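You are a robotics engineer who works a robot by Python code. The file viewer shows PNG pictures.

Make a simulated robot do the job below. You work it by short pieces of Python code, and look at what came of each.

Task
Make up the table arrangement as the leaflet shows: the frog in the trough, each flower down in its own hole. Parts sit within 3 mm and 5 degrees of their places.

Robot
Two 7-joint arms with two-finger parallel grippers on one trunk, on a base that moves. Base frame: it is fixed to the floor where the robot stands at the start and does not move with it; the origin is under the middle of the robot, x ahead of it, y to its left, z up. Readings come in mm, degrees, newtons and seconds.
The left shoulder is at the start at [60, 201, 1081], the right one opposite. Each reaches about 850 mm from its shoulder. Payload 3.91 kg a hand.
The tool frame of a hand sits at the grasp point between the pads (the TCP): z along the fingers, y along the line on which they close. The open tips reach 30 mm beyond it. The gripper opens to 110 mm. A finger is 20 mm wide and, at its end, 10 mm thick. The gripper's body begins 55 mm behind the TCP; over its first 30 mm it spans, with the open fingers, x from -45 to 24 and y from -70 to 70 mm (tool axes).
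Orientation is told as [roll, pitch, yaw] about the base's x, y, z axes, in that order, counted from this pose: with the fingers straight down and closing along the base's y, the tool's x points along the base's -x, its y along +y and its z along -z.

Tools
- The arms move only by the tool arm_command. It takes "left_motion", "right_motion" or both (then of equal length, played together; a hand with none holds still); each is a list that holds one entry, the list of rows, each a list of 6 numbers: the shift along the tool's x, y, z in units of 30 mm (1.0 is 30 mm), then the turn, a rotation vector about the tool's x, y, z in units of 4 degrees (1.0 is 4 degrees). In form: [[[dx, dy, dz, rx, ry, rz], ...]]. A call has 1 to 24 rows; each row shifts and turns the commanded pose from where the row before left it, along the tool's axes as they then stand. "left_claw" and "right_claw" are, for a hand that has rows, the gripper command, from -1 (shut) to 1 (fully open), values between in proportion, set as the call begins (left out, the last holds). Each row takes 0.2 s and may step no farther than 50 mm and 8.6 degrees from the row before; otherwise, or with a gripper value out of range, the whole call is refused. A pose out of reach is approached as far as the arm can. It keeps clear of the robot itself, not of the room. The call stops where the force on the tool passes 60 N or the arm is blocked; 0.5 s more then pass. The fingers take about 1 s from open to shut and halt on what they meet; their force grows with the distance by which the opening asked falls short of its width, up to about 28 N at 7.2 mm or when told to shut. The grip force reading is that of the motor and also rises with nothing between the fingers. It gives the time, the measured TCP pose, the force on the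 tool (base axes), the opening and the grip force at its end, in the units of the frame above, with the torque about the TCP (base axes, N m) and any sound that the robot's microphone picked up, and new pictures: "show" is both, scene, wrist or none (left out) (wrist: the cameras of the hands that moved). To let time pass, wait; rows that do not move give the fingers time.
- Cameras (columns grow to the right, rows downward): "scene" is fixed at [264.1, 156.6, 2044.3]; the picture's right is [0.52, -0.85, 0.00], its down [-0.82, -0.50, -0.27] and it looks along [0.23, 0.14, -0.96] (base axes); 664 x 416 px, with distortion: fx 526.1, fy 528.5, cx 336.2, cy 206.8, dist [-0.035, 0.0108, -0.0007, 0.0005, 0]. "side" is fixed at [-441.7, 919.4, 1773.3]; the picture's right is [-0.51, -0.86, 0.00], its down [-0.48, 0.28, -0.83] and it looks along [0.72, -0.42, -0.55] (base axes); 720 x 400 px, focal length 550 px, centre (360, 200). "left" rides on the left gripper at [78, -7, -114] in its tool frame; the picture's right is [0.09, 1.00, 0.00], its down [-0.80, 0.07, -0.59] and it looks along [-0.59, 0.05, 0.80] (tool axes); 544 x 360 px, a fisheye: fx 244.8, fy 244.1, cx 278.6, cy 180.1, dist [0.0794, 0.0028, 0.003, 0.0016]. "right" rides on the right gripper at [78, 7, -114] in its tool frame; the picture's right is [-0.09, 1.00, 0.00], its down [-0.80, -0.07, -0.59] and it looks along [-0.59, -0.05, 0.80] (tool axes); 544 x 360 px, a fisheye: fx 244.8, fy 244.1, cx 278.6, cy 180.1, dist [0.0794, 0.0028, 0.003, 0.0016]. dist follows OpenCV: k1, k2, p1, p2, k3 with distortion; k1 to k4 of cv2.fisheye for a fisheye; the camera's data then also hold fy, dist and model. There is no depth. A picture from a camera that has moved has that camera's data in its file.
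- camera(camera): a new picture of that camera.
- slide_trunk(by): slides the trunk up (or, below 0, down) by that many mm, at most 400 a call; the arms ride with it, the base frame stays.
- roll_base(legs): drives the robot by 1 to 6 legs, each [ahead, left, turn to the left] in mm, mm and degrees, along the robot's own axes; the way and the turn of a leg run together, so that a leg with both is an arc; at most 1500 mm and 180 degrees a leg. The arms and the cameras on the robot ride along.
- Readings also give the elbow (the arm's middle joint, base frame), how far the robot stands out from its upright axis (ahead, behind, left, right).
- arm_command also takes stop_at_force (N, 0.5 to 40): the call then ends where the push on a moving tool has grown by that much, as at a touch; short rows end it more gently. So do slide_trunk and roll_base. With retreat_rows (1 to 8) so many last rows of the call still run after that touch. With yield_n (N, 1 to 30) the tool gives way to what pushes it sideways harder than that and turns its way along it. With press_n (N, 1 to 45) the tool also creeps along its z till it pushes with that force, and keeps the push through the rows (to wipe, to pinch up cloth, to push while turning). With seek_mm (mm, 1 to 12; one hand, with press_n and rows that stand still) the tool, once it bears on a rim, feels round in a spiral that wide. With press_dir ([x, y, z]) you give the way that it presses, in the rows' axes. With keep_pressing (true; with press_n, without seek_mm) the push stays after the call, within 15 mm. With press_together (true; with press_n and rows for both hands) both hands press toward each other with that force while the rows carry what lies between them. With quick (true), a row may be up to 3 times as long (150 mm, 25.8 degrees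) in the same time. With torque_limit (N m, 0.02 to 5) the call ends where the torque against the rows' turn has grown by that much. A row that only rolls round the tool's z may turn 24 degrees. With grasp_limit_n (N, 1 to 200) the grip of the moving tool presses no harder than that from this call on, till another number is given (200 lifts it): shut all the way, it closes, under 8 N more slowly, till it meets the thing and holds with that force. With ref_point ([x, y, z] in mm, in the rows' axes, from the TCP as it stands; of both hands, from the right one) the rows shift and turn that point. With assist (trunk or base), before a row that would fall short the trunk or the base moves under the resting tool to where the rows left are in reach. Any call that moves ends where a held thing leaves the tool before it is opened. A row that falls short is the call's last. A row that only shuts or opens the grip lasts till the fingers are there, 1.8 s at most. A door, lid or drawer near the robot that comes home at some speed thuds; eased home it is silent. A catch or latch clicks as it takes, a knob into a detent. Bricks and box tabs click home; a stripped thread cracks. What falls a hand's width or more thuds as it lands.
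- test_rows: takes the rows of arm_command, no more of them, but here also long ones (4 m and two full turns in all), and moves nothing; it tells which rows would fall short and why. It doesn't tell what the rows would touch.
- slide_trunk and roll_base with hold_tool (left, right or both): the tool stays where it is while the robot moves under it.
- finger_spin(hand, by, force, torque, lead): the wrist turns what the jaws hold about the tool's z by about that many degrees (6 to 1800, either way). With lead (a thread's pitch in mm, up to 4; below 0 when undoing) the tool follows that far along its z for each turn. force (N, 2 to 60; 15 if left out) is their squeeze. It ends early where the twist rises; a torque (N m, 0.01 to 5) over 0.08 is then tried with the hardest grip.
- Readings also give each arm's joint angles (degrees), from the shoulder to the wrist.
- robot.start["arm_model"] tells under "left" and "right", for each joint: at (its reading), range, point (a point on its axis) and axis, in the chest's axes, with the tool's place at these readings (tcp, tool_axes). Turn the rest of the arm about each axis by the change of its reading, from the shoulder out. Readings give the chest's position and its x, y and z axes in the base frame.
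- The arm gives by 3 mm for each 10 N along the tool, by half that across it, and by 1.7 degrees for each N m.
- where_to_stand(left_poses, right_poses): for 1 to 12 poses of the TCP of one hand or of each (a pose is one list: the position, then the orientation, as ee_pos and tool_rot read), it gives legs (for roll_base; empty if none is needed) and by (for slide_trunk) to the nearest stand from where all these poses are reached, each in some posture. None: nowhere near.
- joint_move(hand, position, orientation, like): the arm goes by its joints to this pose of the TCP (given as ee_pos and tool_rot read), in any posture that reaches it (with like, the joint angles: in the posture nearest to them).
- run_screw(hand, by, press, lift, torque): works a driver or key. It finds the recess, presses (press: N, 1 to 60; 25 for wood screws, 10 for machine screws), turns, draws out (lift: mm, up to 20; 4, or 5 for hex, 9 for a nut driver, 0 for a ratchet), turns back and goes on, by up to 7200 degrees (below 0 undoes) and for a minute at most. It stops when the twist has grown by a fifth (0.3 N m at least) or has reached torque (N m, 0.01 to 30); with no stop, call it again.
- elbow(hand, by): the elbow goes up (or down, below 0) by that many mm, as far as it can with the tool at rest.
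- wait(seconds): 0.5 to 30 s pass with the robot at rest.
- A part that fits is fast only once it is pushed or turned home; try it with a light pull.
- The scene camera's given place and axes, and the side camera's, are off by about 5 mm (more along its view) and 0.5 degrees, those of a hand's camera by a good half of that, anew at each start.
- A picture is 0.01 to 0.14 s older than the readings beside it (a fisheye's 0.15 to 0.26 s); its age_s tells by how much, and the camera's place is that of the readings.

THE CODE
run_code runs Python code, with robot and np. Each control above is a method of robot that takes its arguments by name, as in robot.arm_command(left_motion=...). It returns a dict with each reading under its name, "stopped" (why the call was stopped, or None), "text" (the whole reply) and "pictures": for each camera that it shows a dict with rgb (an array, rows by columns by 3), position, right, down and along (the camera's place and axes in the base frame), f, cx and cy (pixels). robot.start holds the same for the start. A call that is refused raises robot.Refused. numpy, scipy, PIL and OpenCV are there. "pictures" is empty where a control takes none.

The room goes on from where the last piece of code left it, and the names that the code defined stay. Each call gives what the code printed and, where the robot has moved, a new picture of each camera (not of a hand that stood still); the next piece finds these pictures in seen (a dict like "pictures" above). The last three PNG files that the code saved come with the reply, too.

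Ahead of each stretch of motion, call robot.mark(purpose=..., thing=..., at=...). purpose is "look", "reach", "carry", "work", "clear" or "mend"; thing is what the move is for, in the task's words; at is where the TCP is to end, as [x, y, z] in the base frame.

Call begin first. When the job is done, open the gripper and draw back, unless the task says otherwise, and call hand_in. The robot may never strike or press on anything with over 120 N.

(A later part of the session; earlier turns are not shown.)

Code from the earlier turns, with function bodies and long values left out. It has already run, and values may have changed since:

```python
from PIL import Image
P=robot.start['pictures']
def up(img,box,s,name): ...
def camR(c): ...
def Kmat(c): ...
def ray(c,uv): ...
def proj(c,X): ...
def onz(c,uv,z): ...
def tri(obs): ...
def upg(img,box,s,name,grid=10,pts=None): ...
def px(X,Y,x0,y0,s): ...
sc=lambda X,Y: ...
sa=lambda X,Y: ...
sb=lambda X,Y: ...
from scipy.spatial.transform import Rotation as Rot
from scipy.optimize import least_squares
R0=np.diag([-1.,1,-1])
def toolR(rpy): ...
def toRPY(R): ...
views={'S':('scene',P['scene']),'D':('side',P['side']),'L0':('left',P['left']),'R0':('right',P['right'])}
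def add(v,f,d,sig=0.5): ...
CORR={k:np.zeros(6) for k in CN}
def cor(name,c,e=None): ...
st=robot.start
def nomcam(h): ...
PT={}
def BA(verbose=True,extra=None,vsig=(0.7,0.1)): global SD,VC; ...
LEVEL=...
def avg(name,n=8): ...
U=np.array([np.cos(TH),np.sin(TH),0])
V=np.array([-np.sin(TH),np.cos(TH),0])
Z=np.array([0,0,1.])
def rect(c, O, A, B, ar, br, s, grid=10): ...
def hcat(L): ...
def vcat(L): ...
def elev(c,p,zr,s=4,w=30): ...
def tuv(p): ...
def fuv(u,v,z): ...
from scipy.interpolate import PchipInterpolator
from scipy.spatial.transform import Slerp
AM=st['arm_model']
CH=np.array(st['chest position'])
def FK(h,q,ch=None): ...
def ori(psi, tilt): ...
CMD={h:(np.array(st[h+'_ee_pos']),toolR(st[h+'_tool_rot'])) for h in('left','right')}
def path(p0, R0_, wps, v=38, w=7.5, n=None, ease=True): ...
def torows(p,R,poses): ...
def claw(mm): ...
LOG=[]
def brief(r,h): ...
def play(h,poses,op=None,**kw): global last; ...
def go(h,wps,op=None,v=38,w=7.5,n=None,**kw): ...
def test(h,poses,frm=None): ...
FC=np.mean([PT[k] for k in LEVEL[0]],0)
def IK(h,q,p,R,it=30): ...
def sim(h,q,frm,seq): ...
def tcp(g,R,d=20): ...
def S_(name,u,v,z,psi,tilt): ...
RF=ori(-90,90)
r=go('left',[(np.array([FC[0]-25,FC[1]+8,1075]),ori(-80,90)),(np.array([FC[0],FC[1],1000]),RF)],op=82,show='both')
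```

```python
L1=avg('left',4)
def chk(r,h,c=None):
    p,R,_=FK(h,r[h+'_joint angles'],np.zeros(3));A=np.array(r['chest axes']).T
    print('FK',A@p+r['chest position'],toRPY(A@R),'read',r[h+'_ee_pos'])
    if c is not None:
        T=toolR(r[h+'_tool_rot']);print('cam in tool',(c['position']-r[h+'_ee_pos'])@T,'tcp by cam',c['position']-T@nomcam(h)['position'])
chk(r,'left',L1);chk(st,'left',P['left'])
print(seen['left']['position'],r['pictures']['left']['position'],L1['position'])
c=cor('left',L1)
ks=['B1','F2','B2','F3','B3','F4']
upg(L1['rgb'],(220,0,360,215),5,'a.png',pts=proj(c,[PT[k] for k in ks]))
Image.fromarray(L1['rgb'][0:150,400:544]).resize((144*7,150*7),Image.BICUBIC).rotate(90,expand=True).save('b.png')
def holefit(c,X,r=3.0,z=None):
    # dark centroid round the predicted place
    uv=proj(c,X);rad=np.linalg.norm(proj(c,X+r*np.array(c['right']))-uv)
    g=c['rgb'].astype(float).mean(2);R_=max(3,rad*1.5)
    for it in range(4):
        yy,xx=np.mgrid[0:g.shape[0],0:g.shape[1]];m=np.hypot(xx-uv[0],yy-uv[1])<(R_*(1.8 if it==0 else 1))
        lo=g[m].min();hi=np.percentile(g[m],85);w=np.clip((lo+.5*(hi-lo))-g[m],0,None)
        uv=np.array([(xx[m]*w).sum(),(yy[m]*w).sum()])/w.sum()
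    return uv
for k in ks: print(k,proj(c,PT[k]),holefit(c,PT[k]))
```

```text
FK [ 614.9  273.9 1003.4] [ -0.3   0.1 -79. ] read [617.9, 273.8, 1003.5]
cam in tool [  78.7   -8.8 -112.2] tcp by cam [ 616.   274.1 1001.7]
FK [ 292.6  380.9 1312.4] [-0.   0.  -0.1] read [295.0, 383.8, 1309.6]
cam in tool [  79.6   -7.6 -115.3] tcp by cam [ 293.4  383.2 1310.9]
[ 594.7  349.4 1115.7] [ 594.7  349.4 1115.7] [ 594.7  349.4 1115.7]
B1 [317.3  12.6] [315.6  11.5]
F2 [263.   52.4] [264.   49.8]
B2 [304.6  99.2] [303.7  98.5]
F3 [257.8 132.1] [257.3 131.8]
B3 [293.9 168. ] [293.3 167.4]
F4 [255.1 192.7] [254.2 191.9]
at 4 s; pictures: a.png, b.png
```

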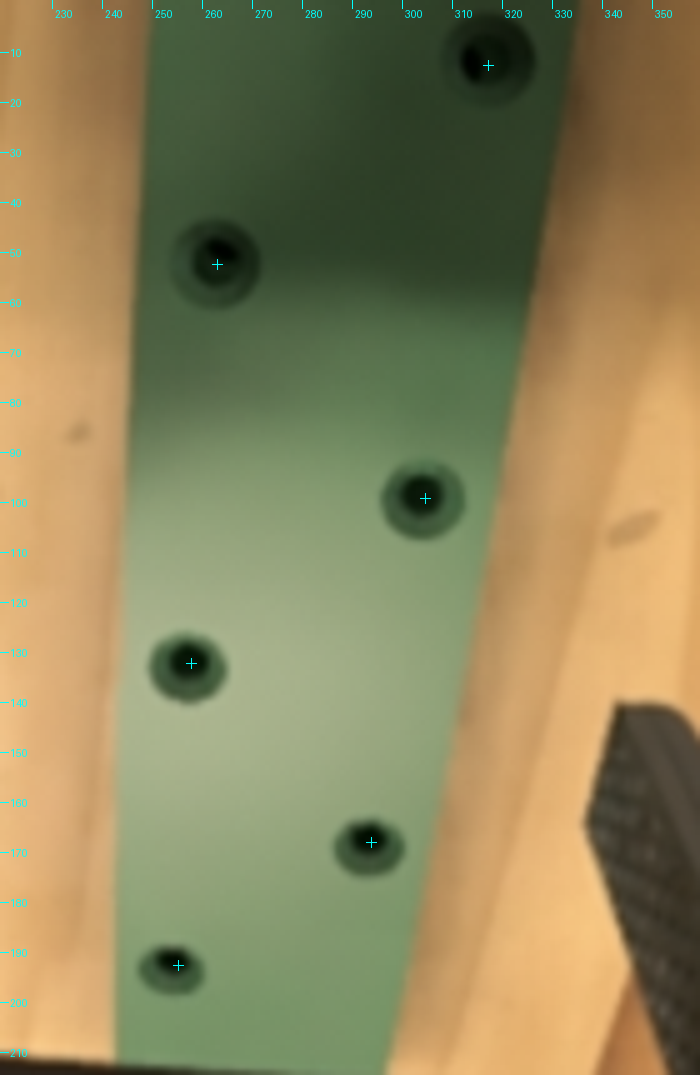

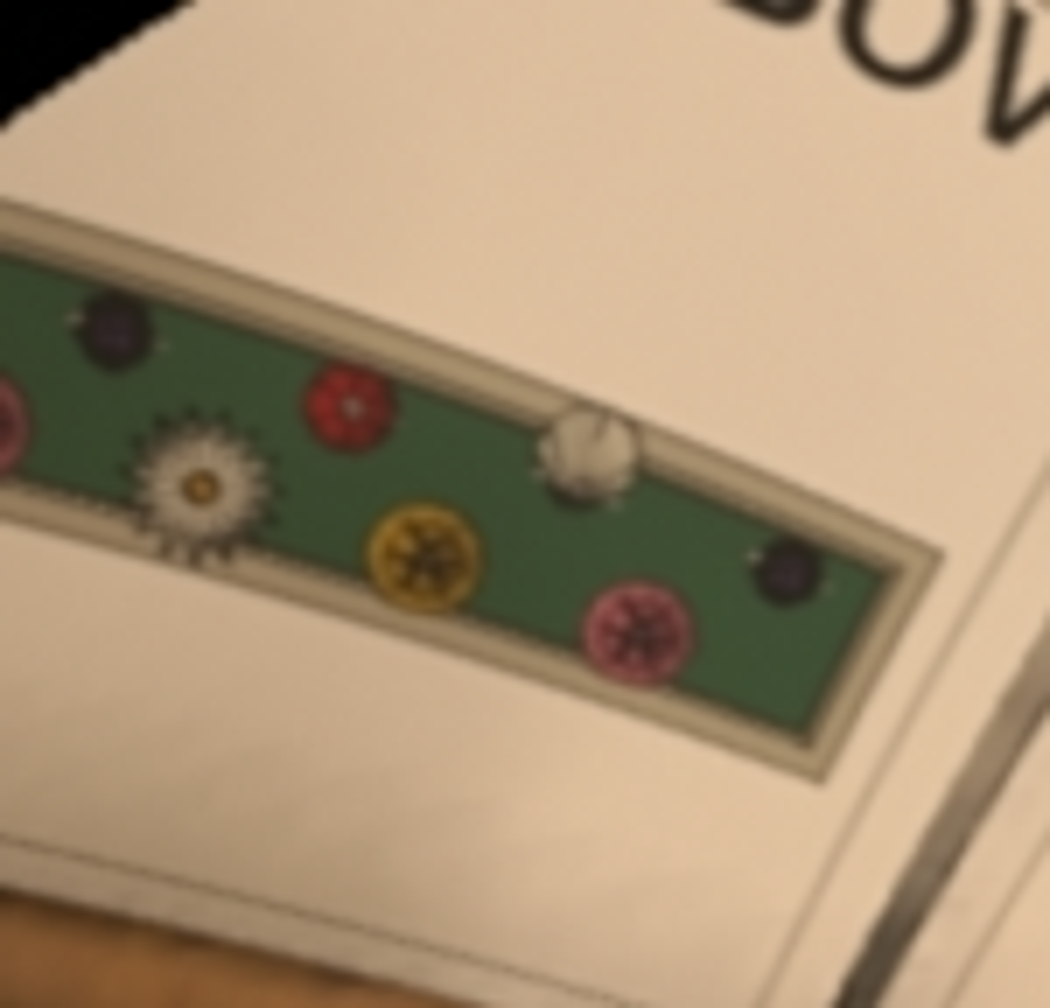

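```python
views['L1']=('left',L1)
add('L1',(220,0,5),dict(B1=(489,60),F2=(215,264),B2=(423,499),F3=(188,668),B3=(369,848),F4=(172,970)),0.3)
BA(vsig=(1.5,0.12))
print(VC)
def vcam(v): return cor(views[v][0],views[v][1],CORR[views[v][0]]+VC.get(v,0))
def toolfrom(h,c):
    # tool pose (p,R) in the fitted world, from a fitted hand camera
    n=cor(h,nomcam(h));R=camR(c).T@camR(n);return c['position']-R@n['position'],R
TC=np.mean([PT[k] for k in['tBL','tFL','tBR','tFR']],0);FC=np.mean([PT[k] for k in LEVEL[0]],0)
p,R=toolfrom('left',vcam('L1'));print('tool',p,np.round(toRPY(R),2).tolist(),'frog',FC,'trough',TC,'frog in tool',(FC-p)@R)
def ang(a,b): d=PT[a]-PT[b];return np.degrees(np.arctan2(-d[0],d[1]))
print(ang('F1','F4'),ang('B1','B4'),ang('tFL','tFR'),ang('tBL','tBR'),PT['fFLb'],SD['F2'])
```

```text
S rms 0.15 []
D rms 0.22 []
L0 rms 0.25 []
R0 rms 0.2 []
L1 rms 0.06 []
left fingers [ 0.1 -0.1  0.  -0.1  0.1 -0.6  0.   0.8]
right fingers [ 0.3  0.2 -0.3  0.8 -0.1  0.2 -0.  -0.9]
scene [2.18, 2.91, -6.28, -0.55, 0.57, -0.16]
side [-1.46, -0.2, 3.32, -0.12, 0.02, -0.07]
left [0.9, -0.15, 1.77, -0.07, 0.15, -0.26]
right [0.23, 2.48, 0.19, -0.05, 0.05, -0.16]
finger [57.4 30.2  9.2]
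{'L0': array([-0.2,  0.9,  0. , -0. ,  0. , -0. ]), 'R0': array([ 0.7, -0.6, -0.5,  0. ,  0. ,  0. ]), 'L1': array([-0.1, -0.2,  0.7, -0. ,  0. , -0. ])}
tool [ 616.2  273.5 1001.2] [-0.24, -0.15, -78.91] frog [616.8 277.2 927.8] trough [464.8 248.3 921.9] frog in tool [ 3.7  1.6 73.4]
10.85326828842614 10.71914884208776 11.013972588261312 11.002591896815906 [562.1 410.7 893.8] [1.4 1.3 2.4]
at 4 s; pictures: none, as the robot has not moved
```

```python
p0,R_=CMD['left']
g=p0+R_@np.array([3.7,1.6,53.2])
go('left',[(g,R_)],v=20)
r=play('left',[CMD['left']],op=0,show='both')
```

```text
left t 5.5 stop None pos [616.9 278.7 949.6] uvz [155.1   0.9 949.6] rot [-0.3, 0.0, -78.9] F [0.0, -0.8, 0.6] M [0.02, -0.01, 0.02] open 82.1 0.0
   q [15.7, 53.8, 23.4, 58.9, -40.6, 74.1, -67.1] elbow [-120.6  114.6 1243.6] chest [1.3, 0.9, 1080.3] meas-cmd [-1.4 -2.3  2.8] [-0.06, 0.29, 0.1]
left t 6.8 stop None pos [617.3 278.4 949.6] uvz [155.4   0.5 949.6] rot [-0.2, 0.0, -79.0] F [2.5, -1.4, -0.1] M [0.04, 0.0, 0.0] open 57.7 27.9
   q [15.7, 53.7, 23.4, 59.1, -40.7, 73.8, -67.1] elbow [-122.3  116.  1243.8] chest [1.7, 0.8, 1080.3] meas-cmd [-1.  -2.6  2.8] [-0.04, 0.2, -0.0]
at 7 s; pictures: scene, left, side
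```

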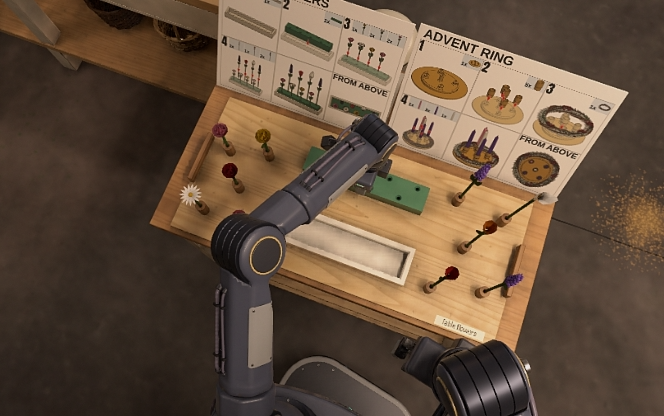

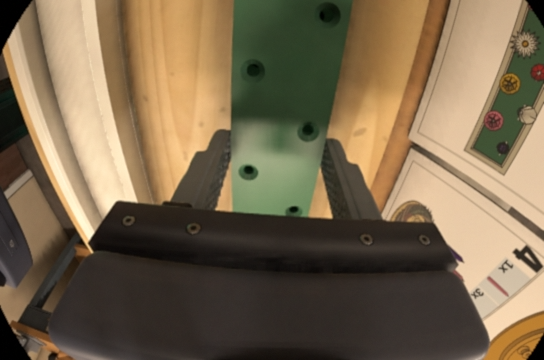

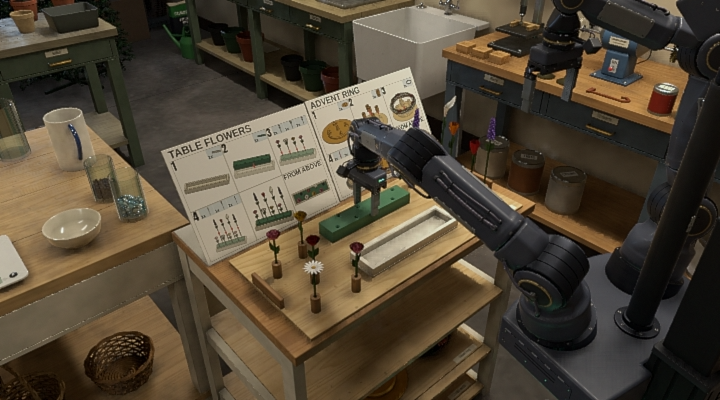

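```python
Sb=avg('scene',4);Db=avg('side',4);L2=avg('left',3)
g0,R_=CMD['left'];d=TC-FC;d[2]=0
robot.mark(purpose='carry',thing='frog',at=(g0+d+[0,0,6]).tolist())
r=go('left',[(g0+[0,0,30],R_),(g0+d*.25+[0,0,52],R_),(g0+d*.8+[0,0,52],R_),(g0+d+[0,0,37],R_)],v=22,show='both')
Sd=avg('scene',6);Dd=avg('side',6);L3=avg('left',3)
upg(Dd['rgb'],(340,170,480,290),8,'a.png')
upg(Sd['rgb'],(255,185,430,300),7,'b.png')
upg(L3['rgb'],(160,0,400,220),5,'c.png')
chk(r,'left',L3)
```

```text
left t 9.8 stop None pos [464.2 249.7 986.7] uvz [ -0.4   1.5 986.7] rot [-0.3, 0.0, -79.0] F [-0.1, -0.4, -6.4] M [-0.01, 0.0, -0.02] open 57.7 27.8
   q [20.9, 28.3, 26.7, 99.2, -37.3, 62.2, -55.9] elbow [-231.2  153.1 1338.5] chest [1.1, 1.0, 1079.8] meas-cmd [-2.2 -2.3  2.9] [-0.06, 0.29, 0.0]
FK [462.9 249.7 988.3] [ -0.1   0.1 -79. ] read [464.2, 249.7, 986.7]
cam in tool [  79.2   -7.9 -113.5] tcp by cam [463.1 250.7 986.2]
at 10 s; pictures: scene, left, side, a.png, b.png, c.png
```

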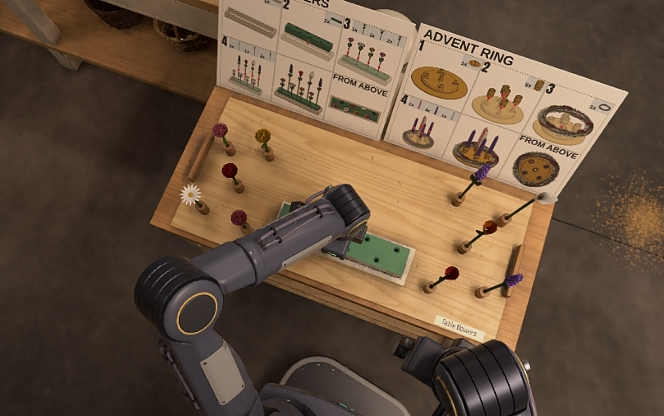

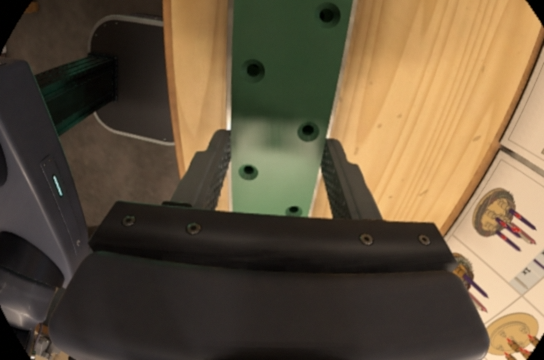

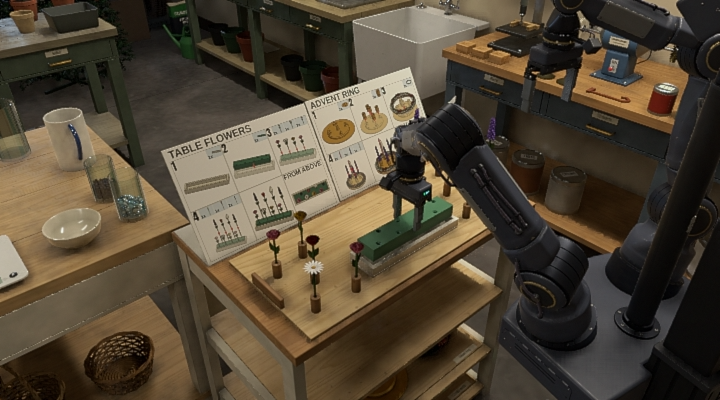

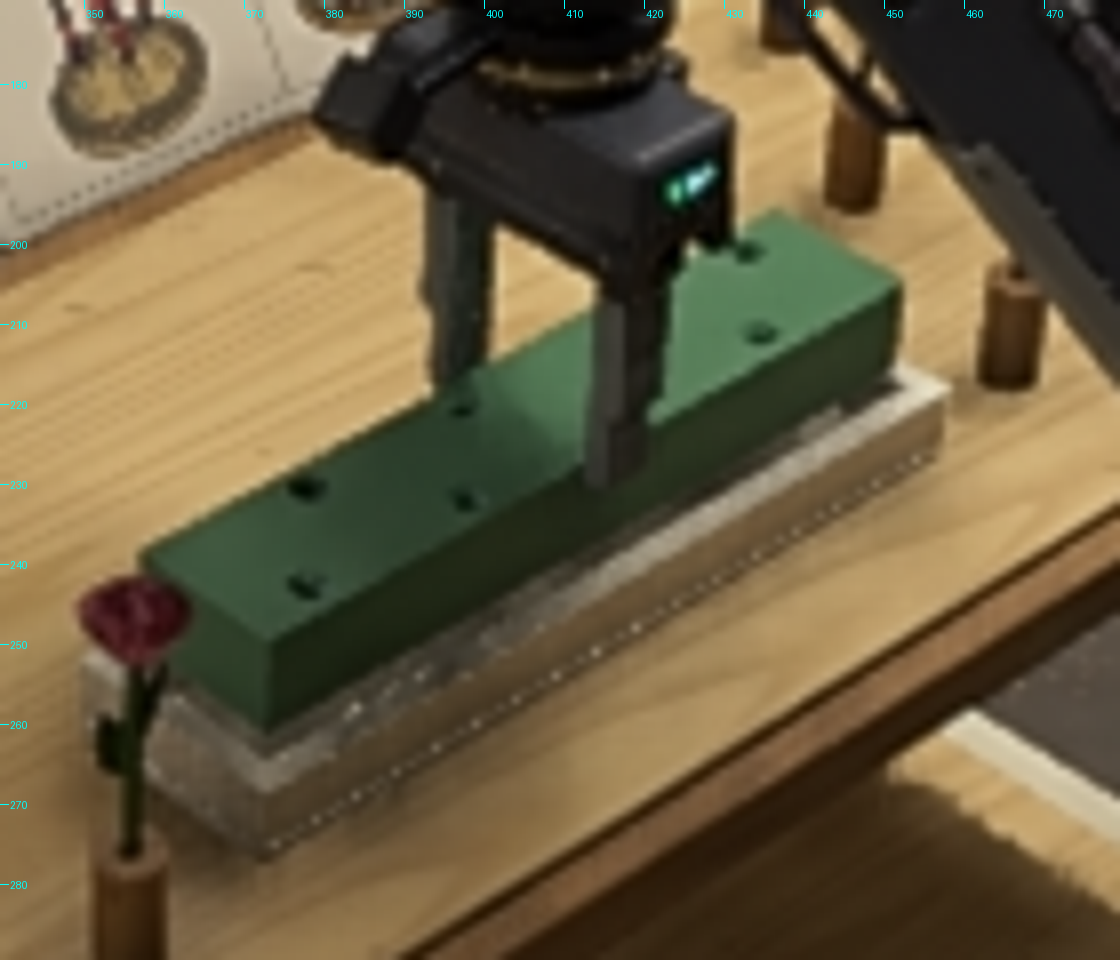

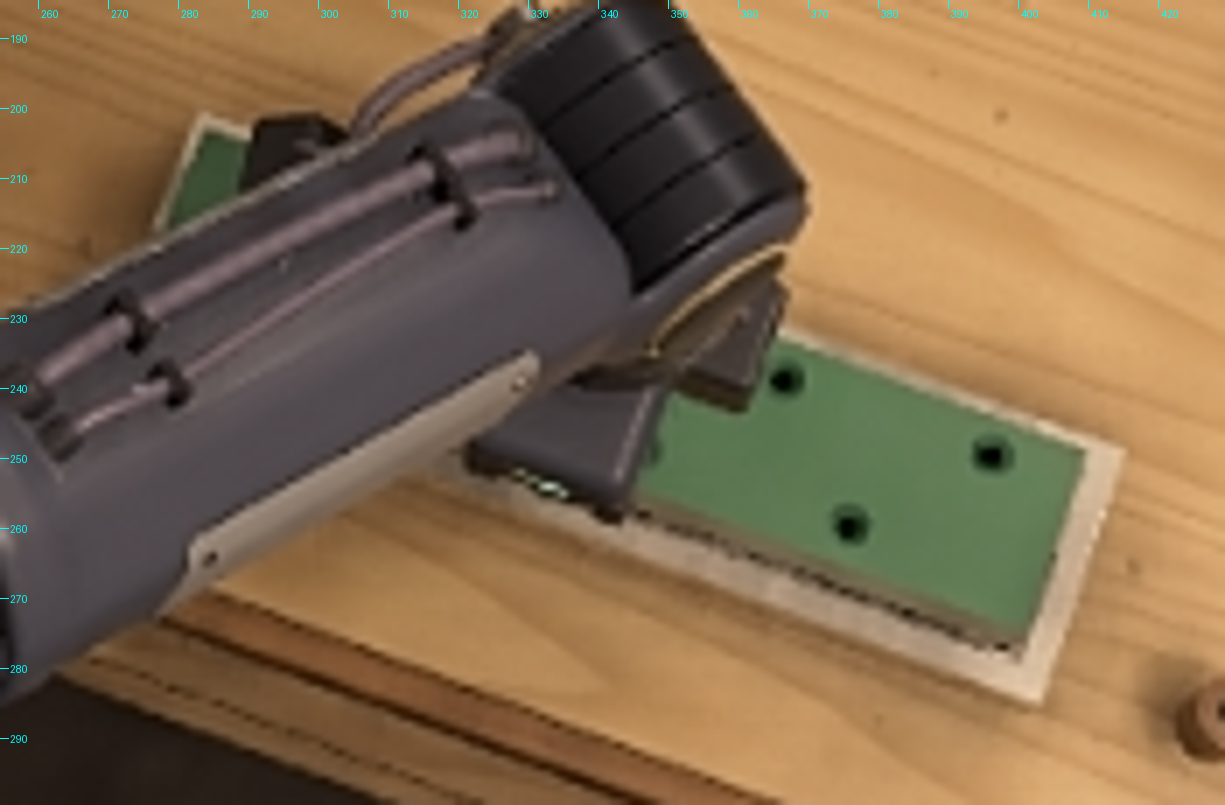

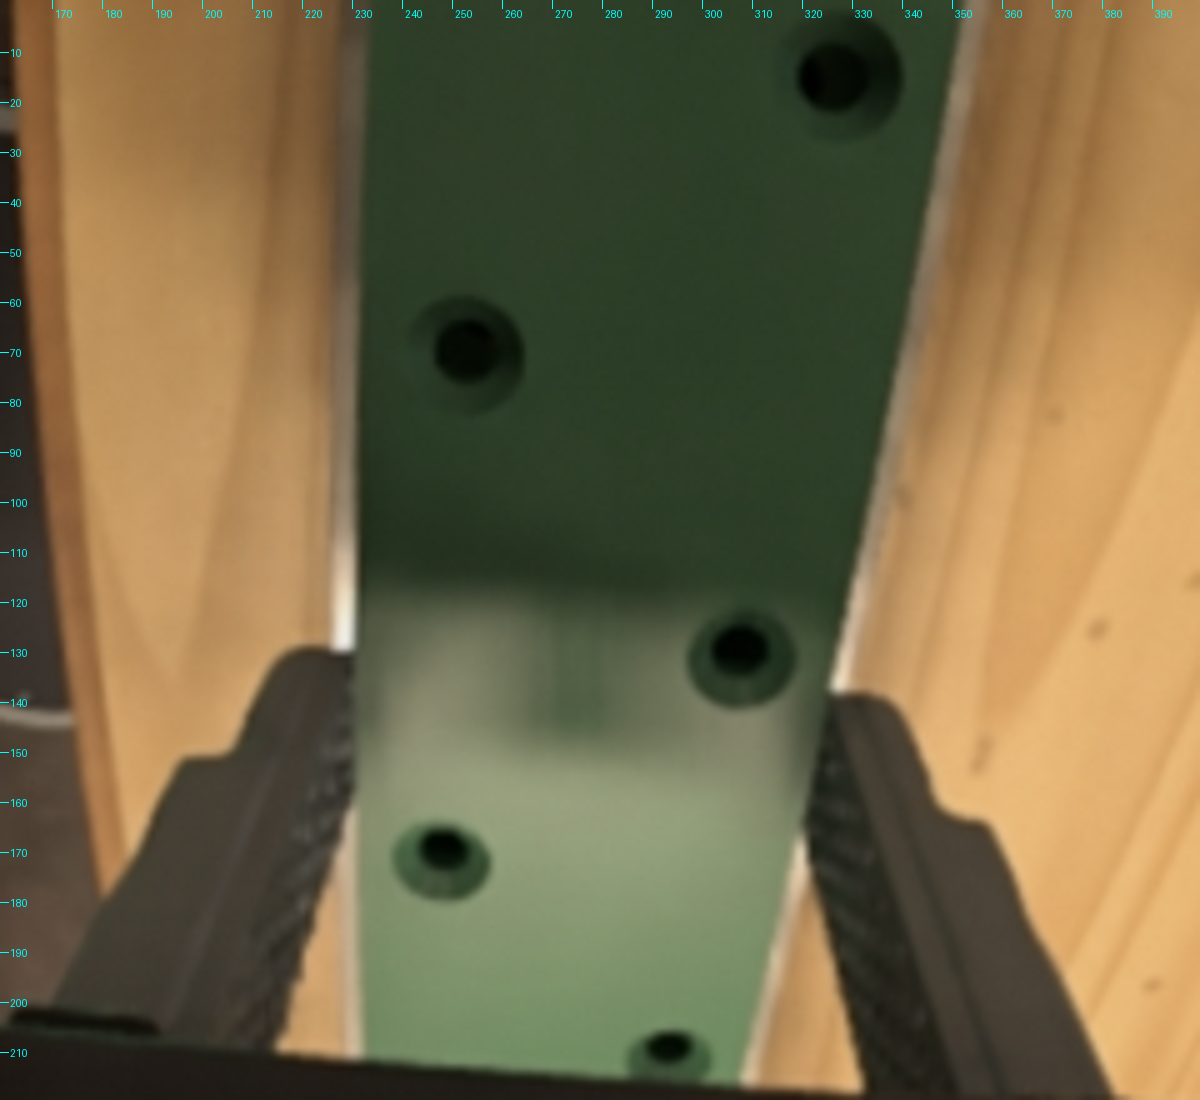

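```python
Sc=cor('scene',Sd);Dc=cor('side',Dd)
HOLE={k:tuv(PT[k])[:2]-tuv(FC)[:2] for k in LEVEL[0]}
print(HOLE)
for k,a,b in [('B4',(991,455),(746,251)),('F4',(850,525),(761,333)),('fBR',(1086,452),(774,210)),('fFR',(1027,635),(903,286))]:
    X,e=tri([(Sc,px(*a,255,185,7)),(Dc,px(*b,340,170,8))]);print(k,tuv(X),tuv(X)-(tuv(PT[k])-tuv(FC)),e)
for k,b in [('F1',(305,587)),('B1',(306,487)),('F2',(464,500)),('fFL',(272,643)),('fBL',(139,555))]:
    X=onz(Dc,px(*b,340,170,8),964);print(k,tuv(X)-(tuv(PT[k])-tuv(FC)))
X=onz(Sc,px(202,131,255,185,7),964);print('fBL',tuv(X)-(tuv(PT['fBL'])-tuv(FC)))
# frog in the tool frame
n=cor('left',nomcam('left'))
hs={'B1':(839,77),'F2':(465,355),'B2':(741,658),'F3':(441,861),'B3':(669,1060)}
def f(x):
    Rr=Rot.from_rotvec(np.radians(x[3:])).as_matrix()
    return (proj(n,[x[:3]+Rr@np.array([HOLE[k][1],HOLE[k][0],0]) for k in hs])-np.array([px(*hs[k],160,0,5) for k in hs])).ravel()
o=least_squares(f,[0,0,20,0,0,0]);print(np.round(o.x,2).tolist(),o.fun)
```

```text
{'F1': array([-17.1, 115.4]), 'F2': array([-17.2,  49.5]), 'F3': array([-17.4, -16.3]), 'F4': array([-17.6, -82.5]), 'B1': array([17.8, 82.2]), 'B2': array([17.4, 16.6]), 'B3': array([ 17.3, -49.5]), 'B4': array([  16.8, -115.5])}
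B4 [  16.1 -114.   965.3] [ -0.7   1.5 965.3] [array([-0., -0.]), array([0., 0.])]
F4 [-18.9 -81.6 965.7] [ -1.4   0.8 965.8] [array([0.1, 0.2]), array([-0.2, -0. ])]
fBR [  27.2 -140.4  964.6] [ -0.3   0.8 964.4] [array([-0. , -0.1]), array([0.1, 0. ])]
fFR [ -29.8 -141.   962.3] [ -0.7   0.2 962.2] [array([-0.1, -0.4]), array([0.3, 0.1])]
F1 [  0.    0.9 964. ]
B1 [  1.1   0.2 963.9]
F2 [ -0.6   1.3 964. ]
fFL [ -1.7   0.4 963.9]
fBL [ -1.3   1.4 963.9]
fBL [ -1.8   2.4 963.9]
[0.36, -0.43, 20.86, 0.26, -0.22, 0.18] [-0.   0.  -0.1 -0.1  0.1 -0.   0.1  0.  -0.1 -0. ]
at 10 s; pictures: none, as the robot has not moved
```

```python
p0,R_=CMD['left'];c0=p0+0.8*U-1.0*V
poses=[(c0-[0,0,z],R_) for z in (4,8,12,16,20,24,27,29,31,32.5,34)]
r=play('left',poses,stop_at_force=6,show='both')
```

```text
left t 12.5 stop stopped in row 11 (left hand): the force on the tool changed by as much as was asked; the commanded pose now lies on the row's line, as far along as the tool got pos [466.1 249.6 958.2] uvz [  1.5   1.1 958.2] rot [-0.2, -0.1, -79.0] F [-0.6, 0.1, -3.0] M [0.08, 0.0, 0.05] open 57.7 28.2
   q [20.8, 31.4, 24.9, 100.6, -39.7, 58.0, -54.2] elbow [-212.6  155.  1332.5] chest [0.9, 0.9, 1079.8] meas-cmd [-1.3 -1.6  8.4] [-0.14, 0.18, -0.0]
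t: 12.5
left_ee_pos: [466.1, 249.6, 958.2]
left_tool_rot: [-0.2, -0.1, -79.0]
left_force: [-0.6, 0.1, -3.0]
left_moment: [0.08, 0.0, 0.05]
left_opening: 57.7
left_grasp_force: 28.2
left_joint angles: [20.8, 31.4, 24.9, 100.6, -39.7, 58.0, -54.2]
left_elbow: [226.6, 359.9, 1332.5]
right_ee_pos: [310.2, 10.2, 1312.3]
right_tool_rot: [0.0, 0.1, 0.0]
right_force: [0.1, 0.2, -0.7]
right_moment: [0.0, 0.01, 0.01]
right_opening: 109.9
right_grasp_force: 0.0
right_joint angles: [-54.6, 20.1, 0.2, 65.9, -12.3, 110.3, 52.2]
right_elbow: [127.8, -219.1, 1410.5]
left joints allow a turn about the tool's z of: [130.0, -280.0]
trunk travel left (down, up): [-524.0, 66.0]
robot x, y, heading: [-2.1, -1.3, 0.2]
stands out: [526.0, 287.0, 435.0, 300.0]
chest position: [0.9, 0.9, 1079.8]
chest axes: [[1.0, 0.0, -0.0017], [0.0, 1.0, -0.0008], [0.0017, 0.0008, 1.0]]
stopped in row 11 (left hand): the force on the tool changed by as much as was asked; the commanded pose now lies on the row's line, as far along as the tool got
at 13 s; pictures: scene, left, side
```

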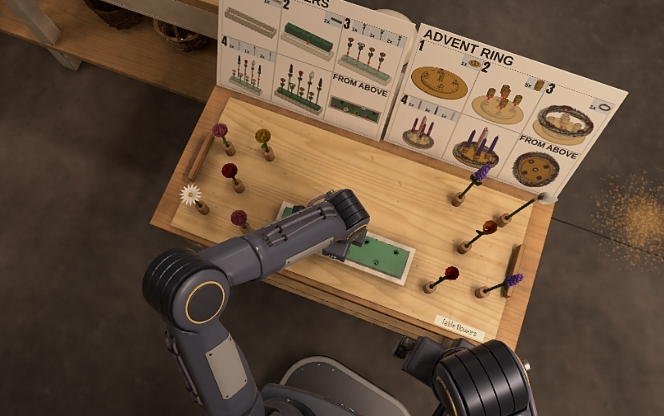

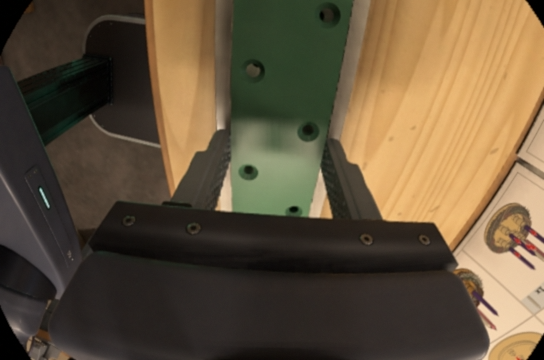

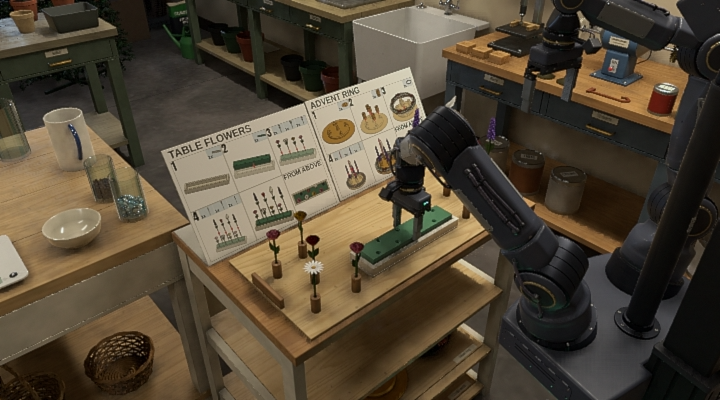

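```python
def fkp(r,h):
    p,R,_=FK(h,r[h+'_joint angles'],np.zeros(3));A=np.array(r['chest axes']).T
    return A@p+r['chest position'],A@R
CMD['left']=(np.array(r['left_ee_pos']),R_)
Se=avg('scene',6);De=avg('side',6);L4=avg('left',3);chk(r,'left',L4)
Sc=cor('scene',Se);Dc=cor('side',De)
zt=936
pp=[fuv(*HOLE[k],zt) for k in HOLE]+[fuv(a,b,zt) for a in(-28.5,28.5) for b in(-142,142)]+[PT[k] for k in LEVEL[2]]
upg(De['rgb'],(340,170,480,290),8,'a.png',pts=proj(Dc,pp))
upg(Se['rgb'],(255,185,430,300),7,'b.png',pts=proj(Sc,pp))
upg(L4['rgb'],(160,0,400,220),5,'c.png')
```

```text
FK [463.8 248.8 958.2] [ -0.2   0.1 -79. ] read [466.1, 249.6, 958.2]
cam in tool [  77.9   -9.  -112.3] tcp by cam [464.2 249.1 956.5]
at 13 s; pictures: a.png, b.png, c.png
```

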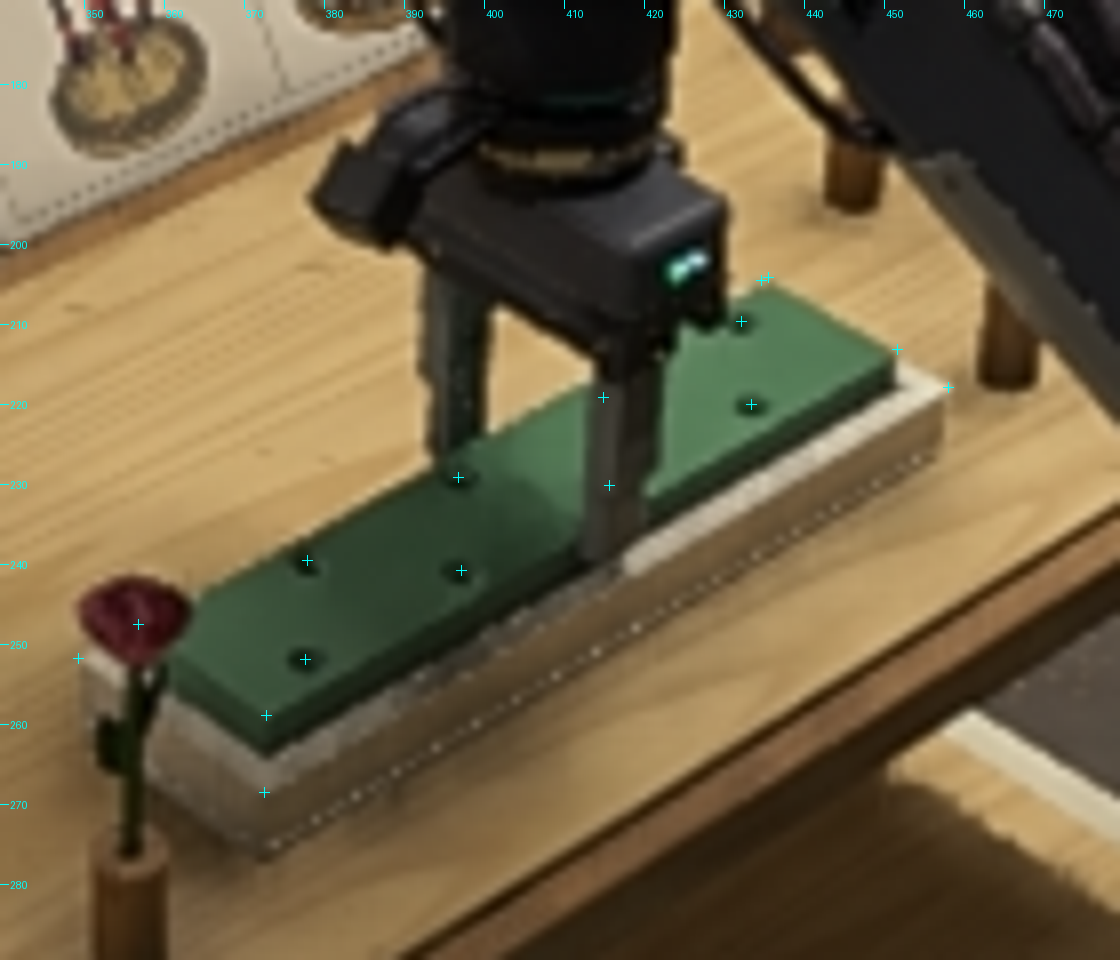

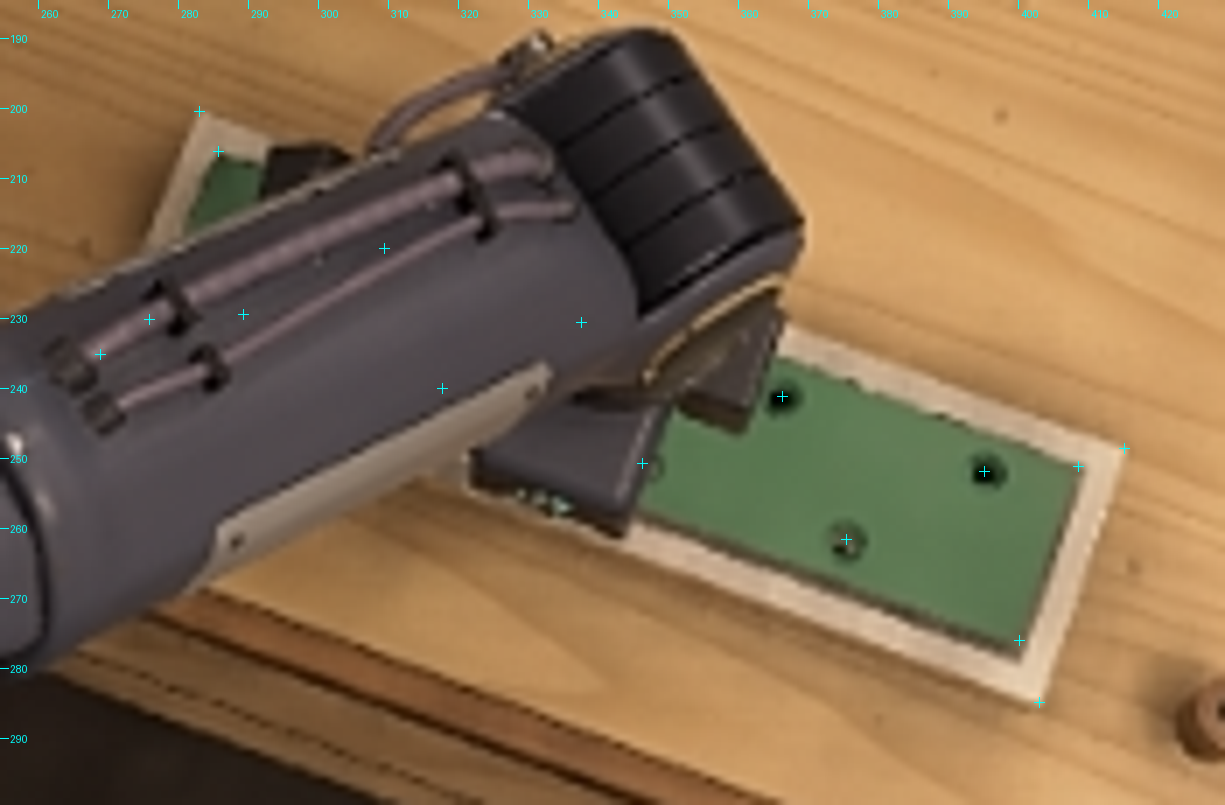

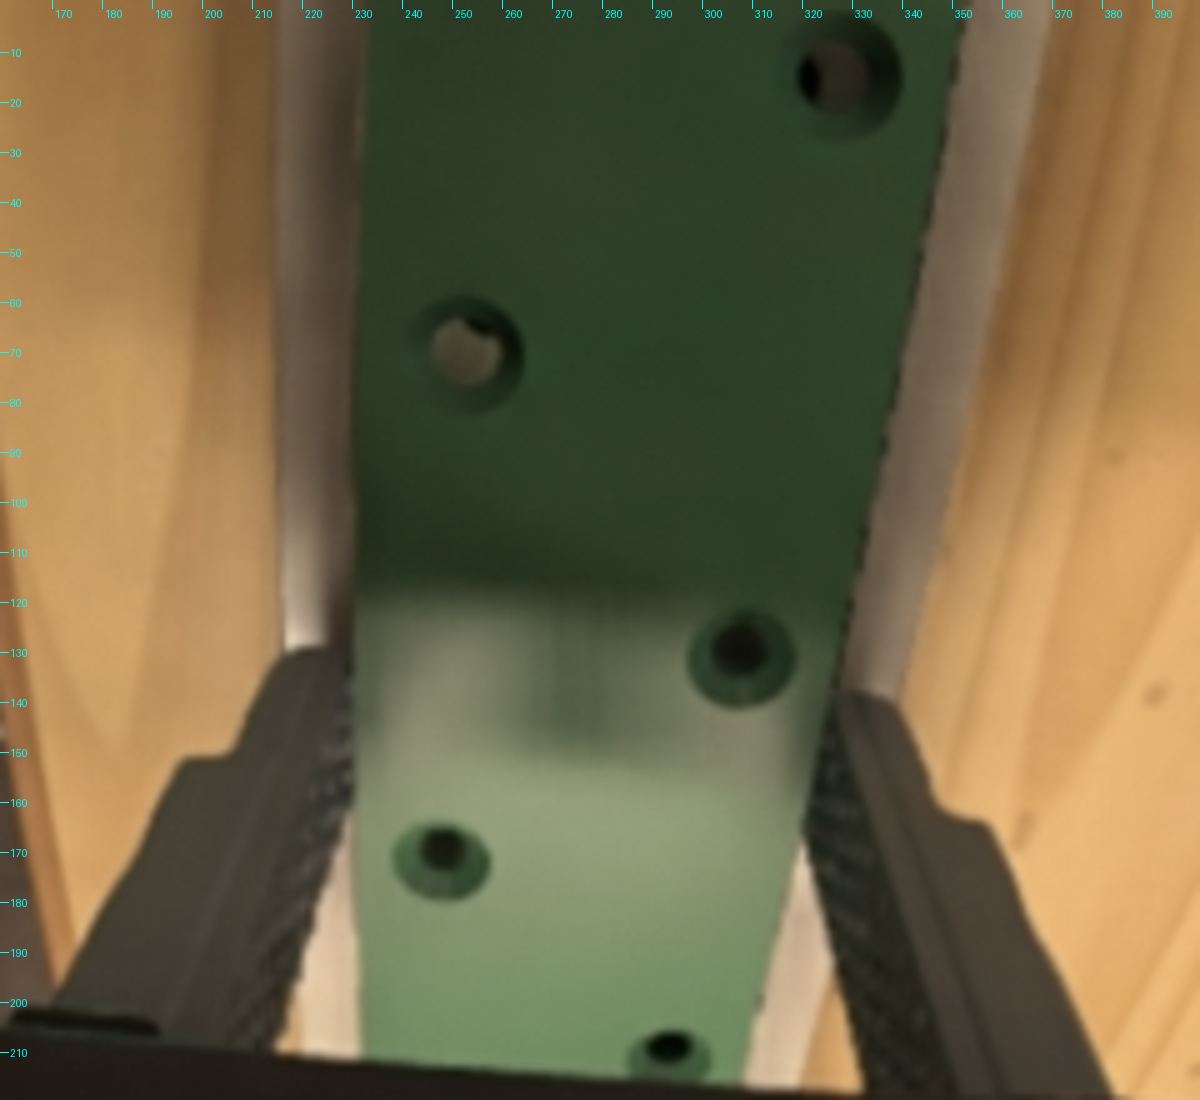

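```python
ZB=PT['fFLb'][2];ZS=PT['pinkA'][2];ZF=935.3
print(ZB,ZS)
def boxpts(xr,yr,zr,d=7):
    g=[np.linspace(a,b,max(2,int(np.ceil((b-a)/d))+1)) for a,b in (xr,yr,zr)]
    X=np.stack(np.meshgrid(*g,indexing='ij'),-1);m=np.zeros(X.shape[:3],bool)
    m[0]=m[-1]=m[:,0]=m[:,-1]=m[:,:,0]=m[:,:,-1]=True
    return X[m]
def gripmodel(op):
    L=[]
    for s in(1,-1):
        a=np.r_[boxpts((-10,10),(op/2,op/2+12),(5,30),4),boxpts((-11,11),(op/2,op/2+18),(-55,5),5)];a[:,1]*=s
        L.append(('finger',a,0))
    L.append(('body',boxpts((-24,24),(-68,68),(-115,-55)),0))
    L.append(('bump',boxpts((-45,-24),(-35,35),(-115,-55)),0))
    L.append(('cam',np.array([[85,0,-123.]]),25))
    L.append(('flange',np.array([[0,0,z] for z in(-140,-160,-180)],float),45))
    L.append(('wrist',np.array([[0,0,-208.]]),65))
    return L
KIND={'pinkA':'short','pinkB':'short','yellow':'short','dark':'short','daisy':'daisy','red':'tulip','orange':'tulip','lavA':'lav','lavB':'lav','calla':'calla'}
AT={k:PT[k][:2].copy() for k in KIND}
def cyls(k):
    kd=KIND[k]
    return {'short':[(3,930,1000),(16.5,998,1028)],'daisy':[(3,930,1010),(22,1005,1026)],'tulip':[(3,930,1090),(13,1085,1132)],'lav':[(3,930,1080),(11,1078,1152)],'calla':[(3,930,1090),(12,1088,1115),(31,1115,1158)]}[kd]
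def dcyl(X,xy,r,z0,z1):
    a=np.hypot(X[:,0]-xy[0],X[:,1]-xy[1])-r;b=np.maximum(z0-X[:,2],X[:,2]-z1)
    return np.where((a<0)&(b<0),np.maximum(a,b),np.hypot(np.maximum(a,0),np.maximum(b,0)))
def dbox(X,ur,vr,z1):
    d=X-TC;u=d@U;v=d@V
    e=np.c_[np.maximum(ur[0]-u,u-ur[1]),np.maximum(vr[0]-v,v-vr[1]),X[:,2]-z1]
    return np.where(e.max(1)<0,e.max(1),np.linalg.norm(np.maximum(e,0),axis=1))
def clear(poses,op,skip=(),held=None,h=None,q=None,top=5,ret=False):
    G=gripmodel(op);best={}
    if held is not None: G=G+held
    for i,(p,R) in enumerate(poses):
        parts=[(nm,a@R.T+p,r) for nm,a,r in G]
        if q is not None:
            q,e=IK(h,q,p,R);pts=FK(h,q)[2]
            parts.append(('forearm',np.linspace(pts[3],pts[5],12),55))
        for nm,X,r in parts:
            ds={}
            for k in KIND:
                if k not in skip: ds[k]=min(dcyl(X,AT[k],*c).min() for c in cyls(k))
                ds['stand_'+k]=dcyl(X,PT[k],10.5,ZB,ZS).min()
            ds['frog']=dbox(X,(-29,29),(-142,142),ZF).min();ds['trough']=dbox(X,(-43,43),(-156,156),922).min()
            ds['board']=dbox(X,(-110,300),(-420,420),ZB).min()
            ds['handleL']=dbox(X,(-30,140),(362,382),ZB+32).min();ds['handleR']=dbox(X,(-30,140),(-382,-362),ZB+32).min()
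            ds['leaflet']=((263-(X-TC)@U)*.866+(X[:,2]-ZB)*.5).min()
            for k,d in ds.items():
                if d-r<best.get(k,(1e9,))[0]: best[k]=(d-r,nm,i)
    o=sorted(best.items(),key=lambda a:a[1][0])[:top]
    if ret: return o
    print('  clear:',[(k,round(float(d)),nm,i) for k,(d,nm,i) in o],'' if q is None else np.round(q))
    return q
DG=17
def GP(xy,z,psi,tilt,back=0,up=0):
    R=ori(psi,tilt);hd=R[:,2].copy();hd[2]=0;hd/=np.linalg.norm(hd)
    return (np.array([xy[0],xy[1],z])-DG*R[:,2]-back*hd+up*Z,R)
def hole(k): return fuv(*HOLE[k],ZF)
p0,R_=CMD['left']
wps=[(p0+[0,0,35],R_),(fuv(-45,60,1035),ori(-62,70)),(fuv(-105,165,1020),ori(-30,48)),GP(AT['pinkA'],955,-12,40,50,22)]
ps=path(p0,R_,wps);print(len(ps));q=clear(ps[2:],40,h='left',q=r['left_joint angles'])
print(test('left',ps)['text'])
clear([GP(AT['pinkA'],955,-12,40)],30,h='left',q=q)
for k,psis in [('yellow',(40,50,60)),('daisy',(-20,-10,0)),('pinkB',(-30,-40,-50))]:
    for psi in psis:
        print(k,psi);clear([GP(AT[k],955,psi,40,b,b*.44) for b in(50,25,0)],30,skip=('pinkA',))
```

```text
893.838273987479 934.0732804105469
16
  clear: [('pinkA', 9, 'finger', 10), ('frog', 45, 'finger', 0), ('stand_pinkA', 48, 'finger', 13), ('trough', 58, 'finger', 0), ('daisy', 60, 'finger', 13)] [  68.    3.    2.  131.   82.   38. -142.]
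every row is in reach
  clear: [('stand_pinkA', 7, 'finger', 0), ('pinkA', 12, 'finger', 0), ('daisy', 27, 'body', 0), ('trough', 32, 'finger', 0), ('frog', 43, 'finger', 0)] [  63.   11.    7.  127.   94.   30. -149.]
yellow 40
  clear: [('dark', 3, 'body', 2), ('stand_yellow', 7, 'finger', 2), ('yellow', 12, 'finger', 2), ('frog', 20, 'cam', 2), ('trough', 33, 'cam', 2)] 
yellow 50
  clear: [('stand_yellow', 7, 'finger', 2), ('dark', 11, 'body', 2), ('yellow', 12, 'finger', 2), ('frog', 20, 'cam', 2), ('trough', 33, 'cam', 2)] 
yellow 60
  clear: [('stand_yellow', 7, 'finger', 2), ('yellow', 12, 'finger', 2), ('dark', 22, 'body', 2), ('frog', 26, 'cam', 2), ('trough', 34, 'cam', 2)] 
daisy -20
  clear: [('stand_daisy', 7, 'finger', 2), ('daisy', 10, 'bump', 2), ('handleL', 22, 'finger', 2), ('board', 45, 'finger', 2), ('stand_dark', 65, 'finger', 2)] 
daisy -10
  clear: [('stand_daisy', 7, 'finger', 2), ('daisy', 10, 'bump', 2), ('handleL', 21, 'finger', 2), ('board', 45, 'finger', 2), ('stand_dark', 61, 'finger', 2)] 
daisy 0
  clear: [('stand_daisy', 7, 'finger', 2), ('daisy', 10, 'bump', 2), ('handleL', 20, 'finger', 2), ('board', 45, 'finger', 2), ('stand_dark', 58, 'finger', 2)] 
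pinkB -30
  clear: [('daisy', -10, 'body', 1), ('dark', 1, 'body', 2), ('stand_pinkB', 7, 'finger', 2), ('pinkB', 12, 'finger', 2), ('handleL', 25, 'finger', 2)] 
pinkB -40
  clear: [('daisy', 6, 'body', 1), ('stand_pinkB', 7, 'finger', 2), ('dark', 12, 'body', 2), ('pinkB', 12, 'finger', 2), ('handleL', 25, 'finger', 1)] 
pinkB -50
  clear: [('stand_pinkB', 7, 'finger', 2), ('pinkB', 12, 'finger', 2), ('daisy', 25, 'body', 2), ('dark', 25, 'body', 2), ('handleL', 26, 'finger', 1)]
at 13 s; pictures: scene, side
```

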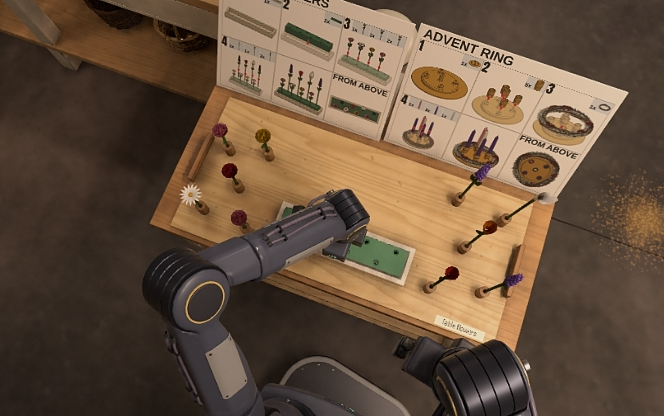

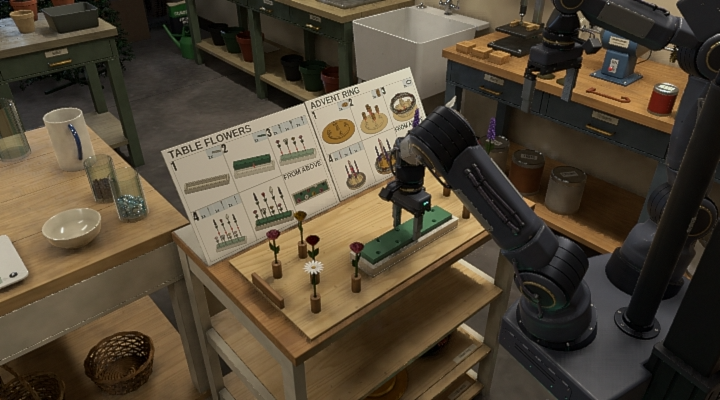

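```python
p0,R_=CMD['left']
up=p0+[0,0,28]
wps=[(fuv(-50,45,1035),ori(-66,72)),(fuv(-122,160,1020),ori(-32,48)),GP(AT['pinkA'],955,-12,40,50,22)]
ps=path(up,R_,wps);clear(ps[3:],40)
robot.mark(purpose='clear',thing='frog',at=up.tolist())
play('left',[(p0,R_)],op=72)
play('left',[(p0+[0,0,10],R_),(up,R_)])
robot.mark(purpose='reach',thing='pink flower',at=GP(AT['pinkA'],955,-12,40)[0].tolist())
r=play('left',ps,op=32,show='both')
```

```text
clear: [('pinkA', 19, 'finger', 9), ('stand_pinkA', 48, 'finger', 11), ('daisy', 60, 'finger', 11), ('frog', 65, 'finger', 0), ('board', 67, 'finger', 11)] 
left t 13.3 stop None pos [466.3 249.8 958.5] uvz [  1.7   1.2 958.5] rot [-0.3, -0.1, -79.0] F [0.4, 0.7, -0.7] M [-0.01, 0.02, 0.01] open 71.8 0.2
   q [20.8, 31.4, 25.0, 100.5, -39.6, 58.1, -54.3] elbow [-212.6  155.  1332.5] chest [2.3, 0.7, 1080.9] meas-cmd [0.2 0.2 0.3] [-0.16, 0.28, -0.0]
left t 14.3 stop None pos [467.1 249.3 985.8] uvz [  2.4   0.6 985.8] rot [-0.3, -0.1, -79.0] F [-0.2, 0.9, -0.1] M [-0.03, 0.02, 0.0] open 71.8 0.0
   q [20.4, 28.7, 26.2, 99.1, -37.2, 61.9, -55.8] elbow [-226.8  150.3 1340.7] chest [2.3, 0.7, 1080.8] meas-cmd [ 1.  -0.3 -0.4] [-0.16, 0.28, -0.0]
left t 18.4 stop None pos [317.3 445.9 985.5] uvz [-107.1  222.1  985.5] rot [0.0, -50.1, -1.2] F [0.6, -0.1, -0.4] M [0.0, 0.01, 0.03] open 31.9 0.0
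   q [58.1, 2.7, -7.7, 131.5, 82.3, 38.7, -142.3] elbow [-374.7  155.2 1394.4] chest [-0.2, -0.1, 1079.0] meas-cmd [-0.2 -1.4 -2.4] [-0.0, -0.1, -0.2]
at 18 s; pictures: scene, left, side
```

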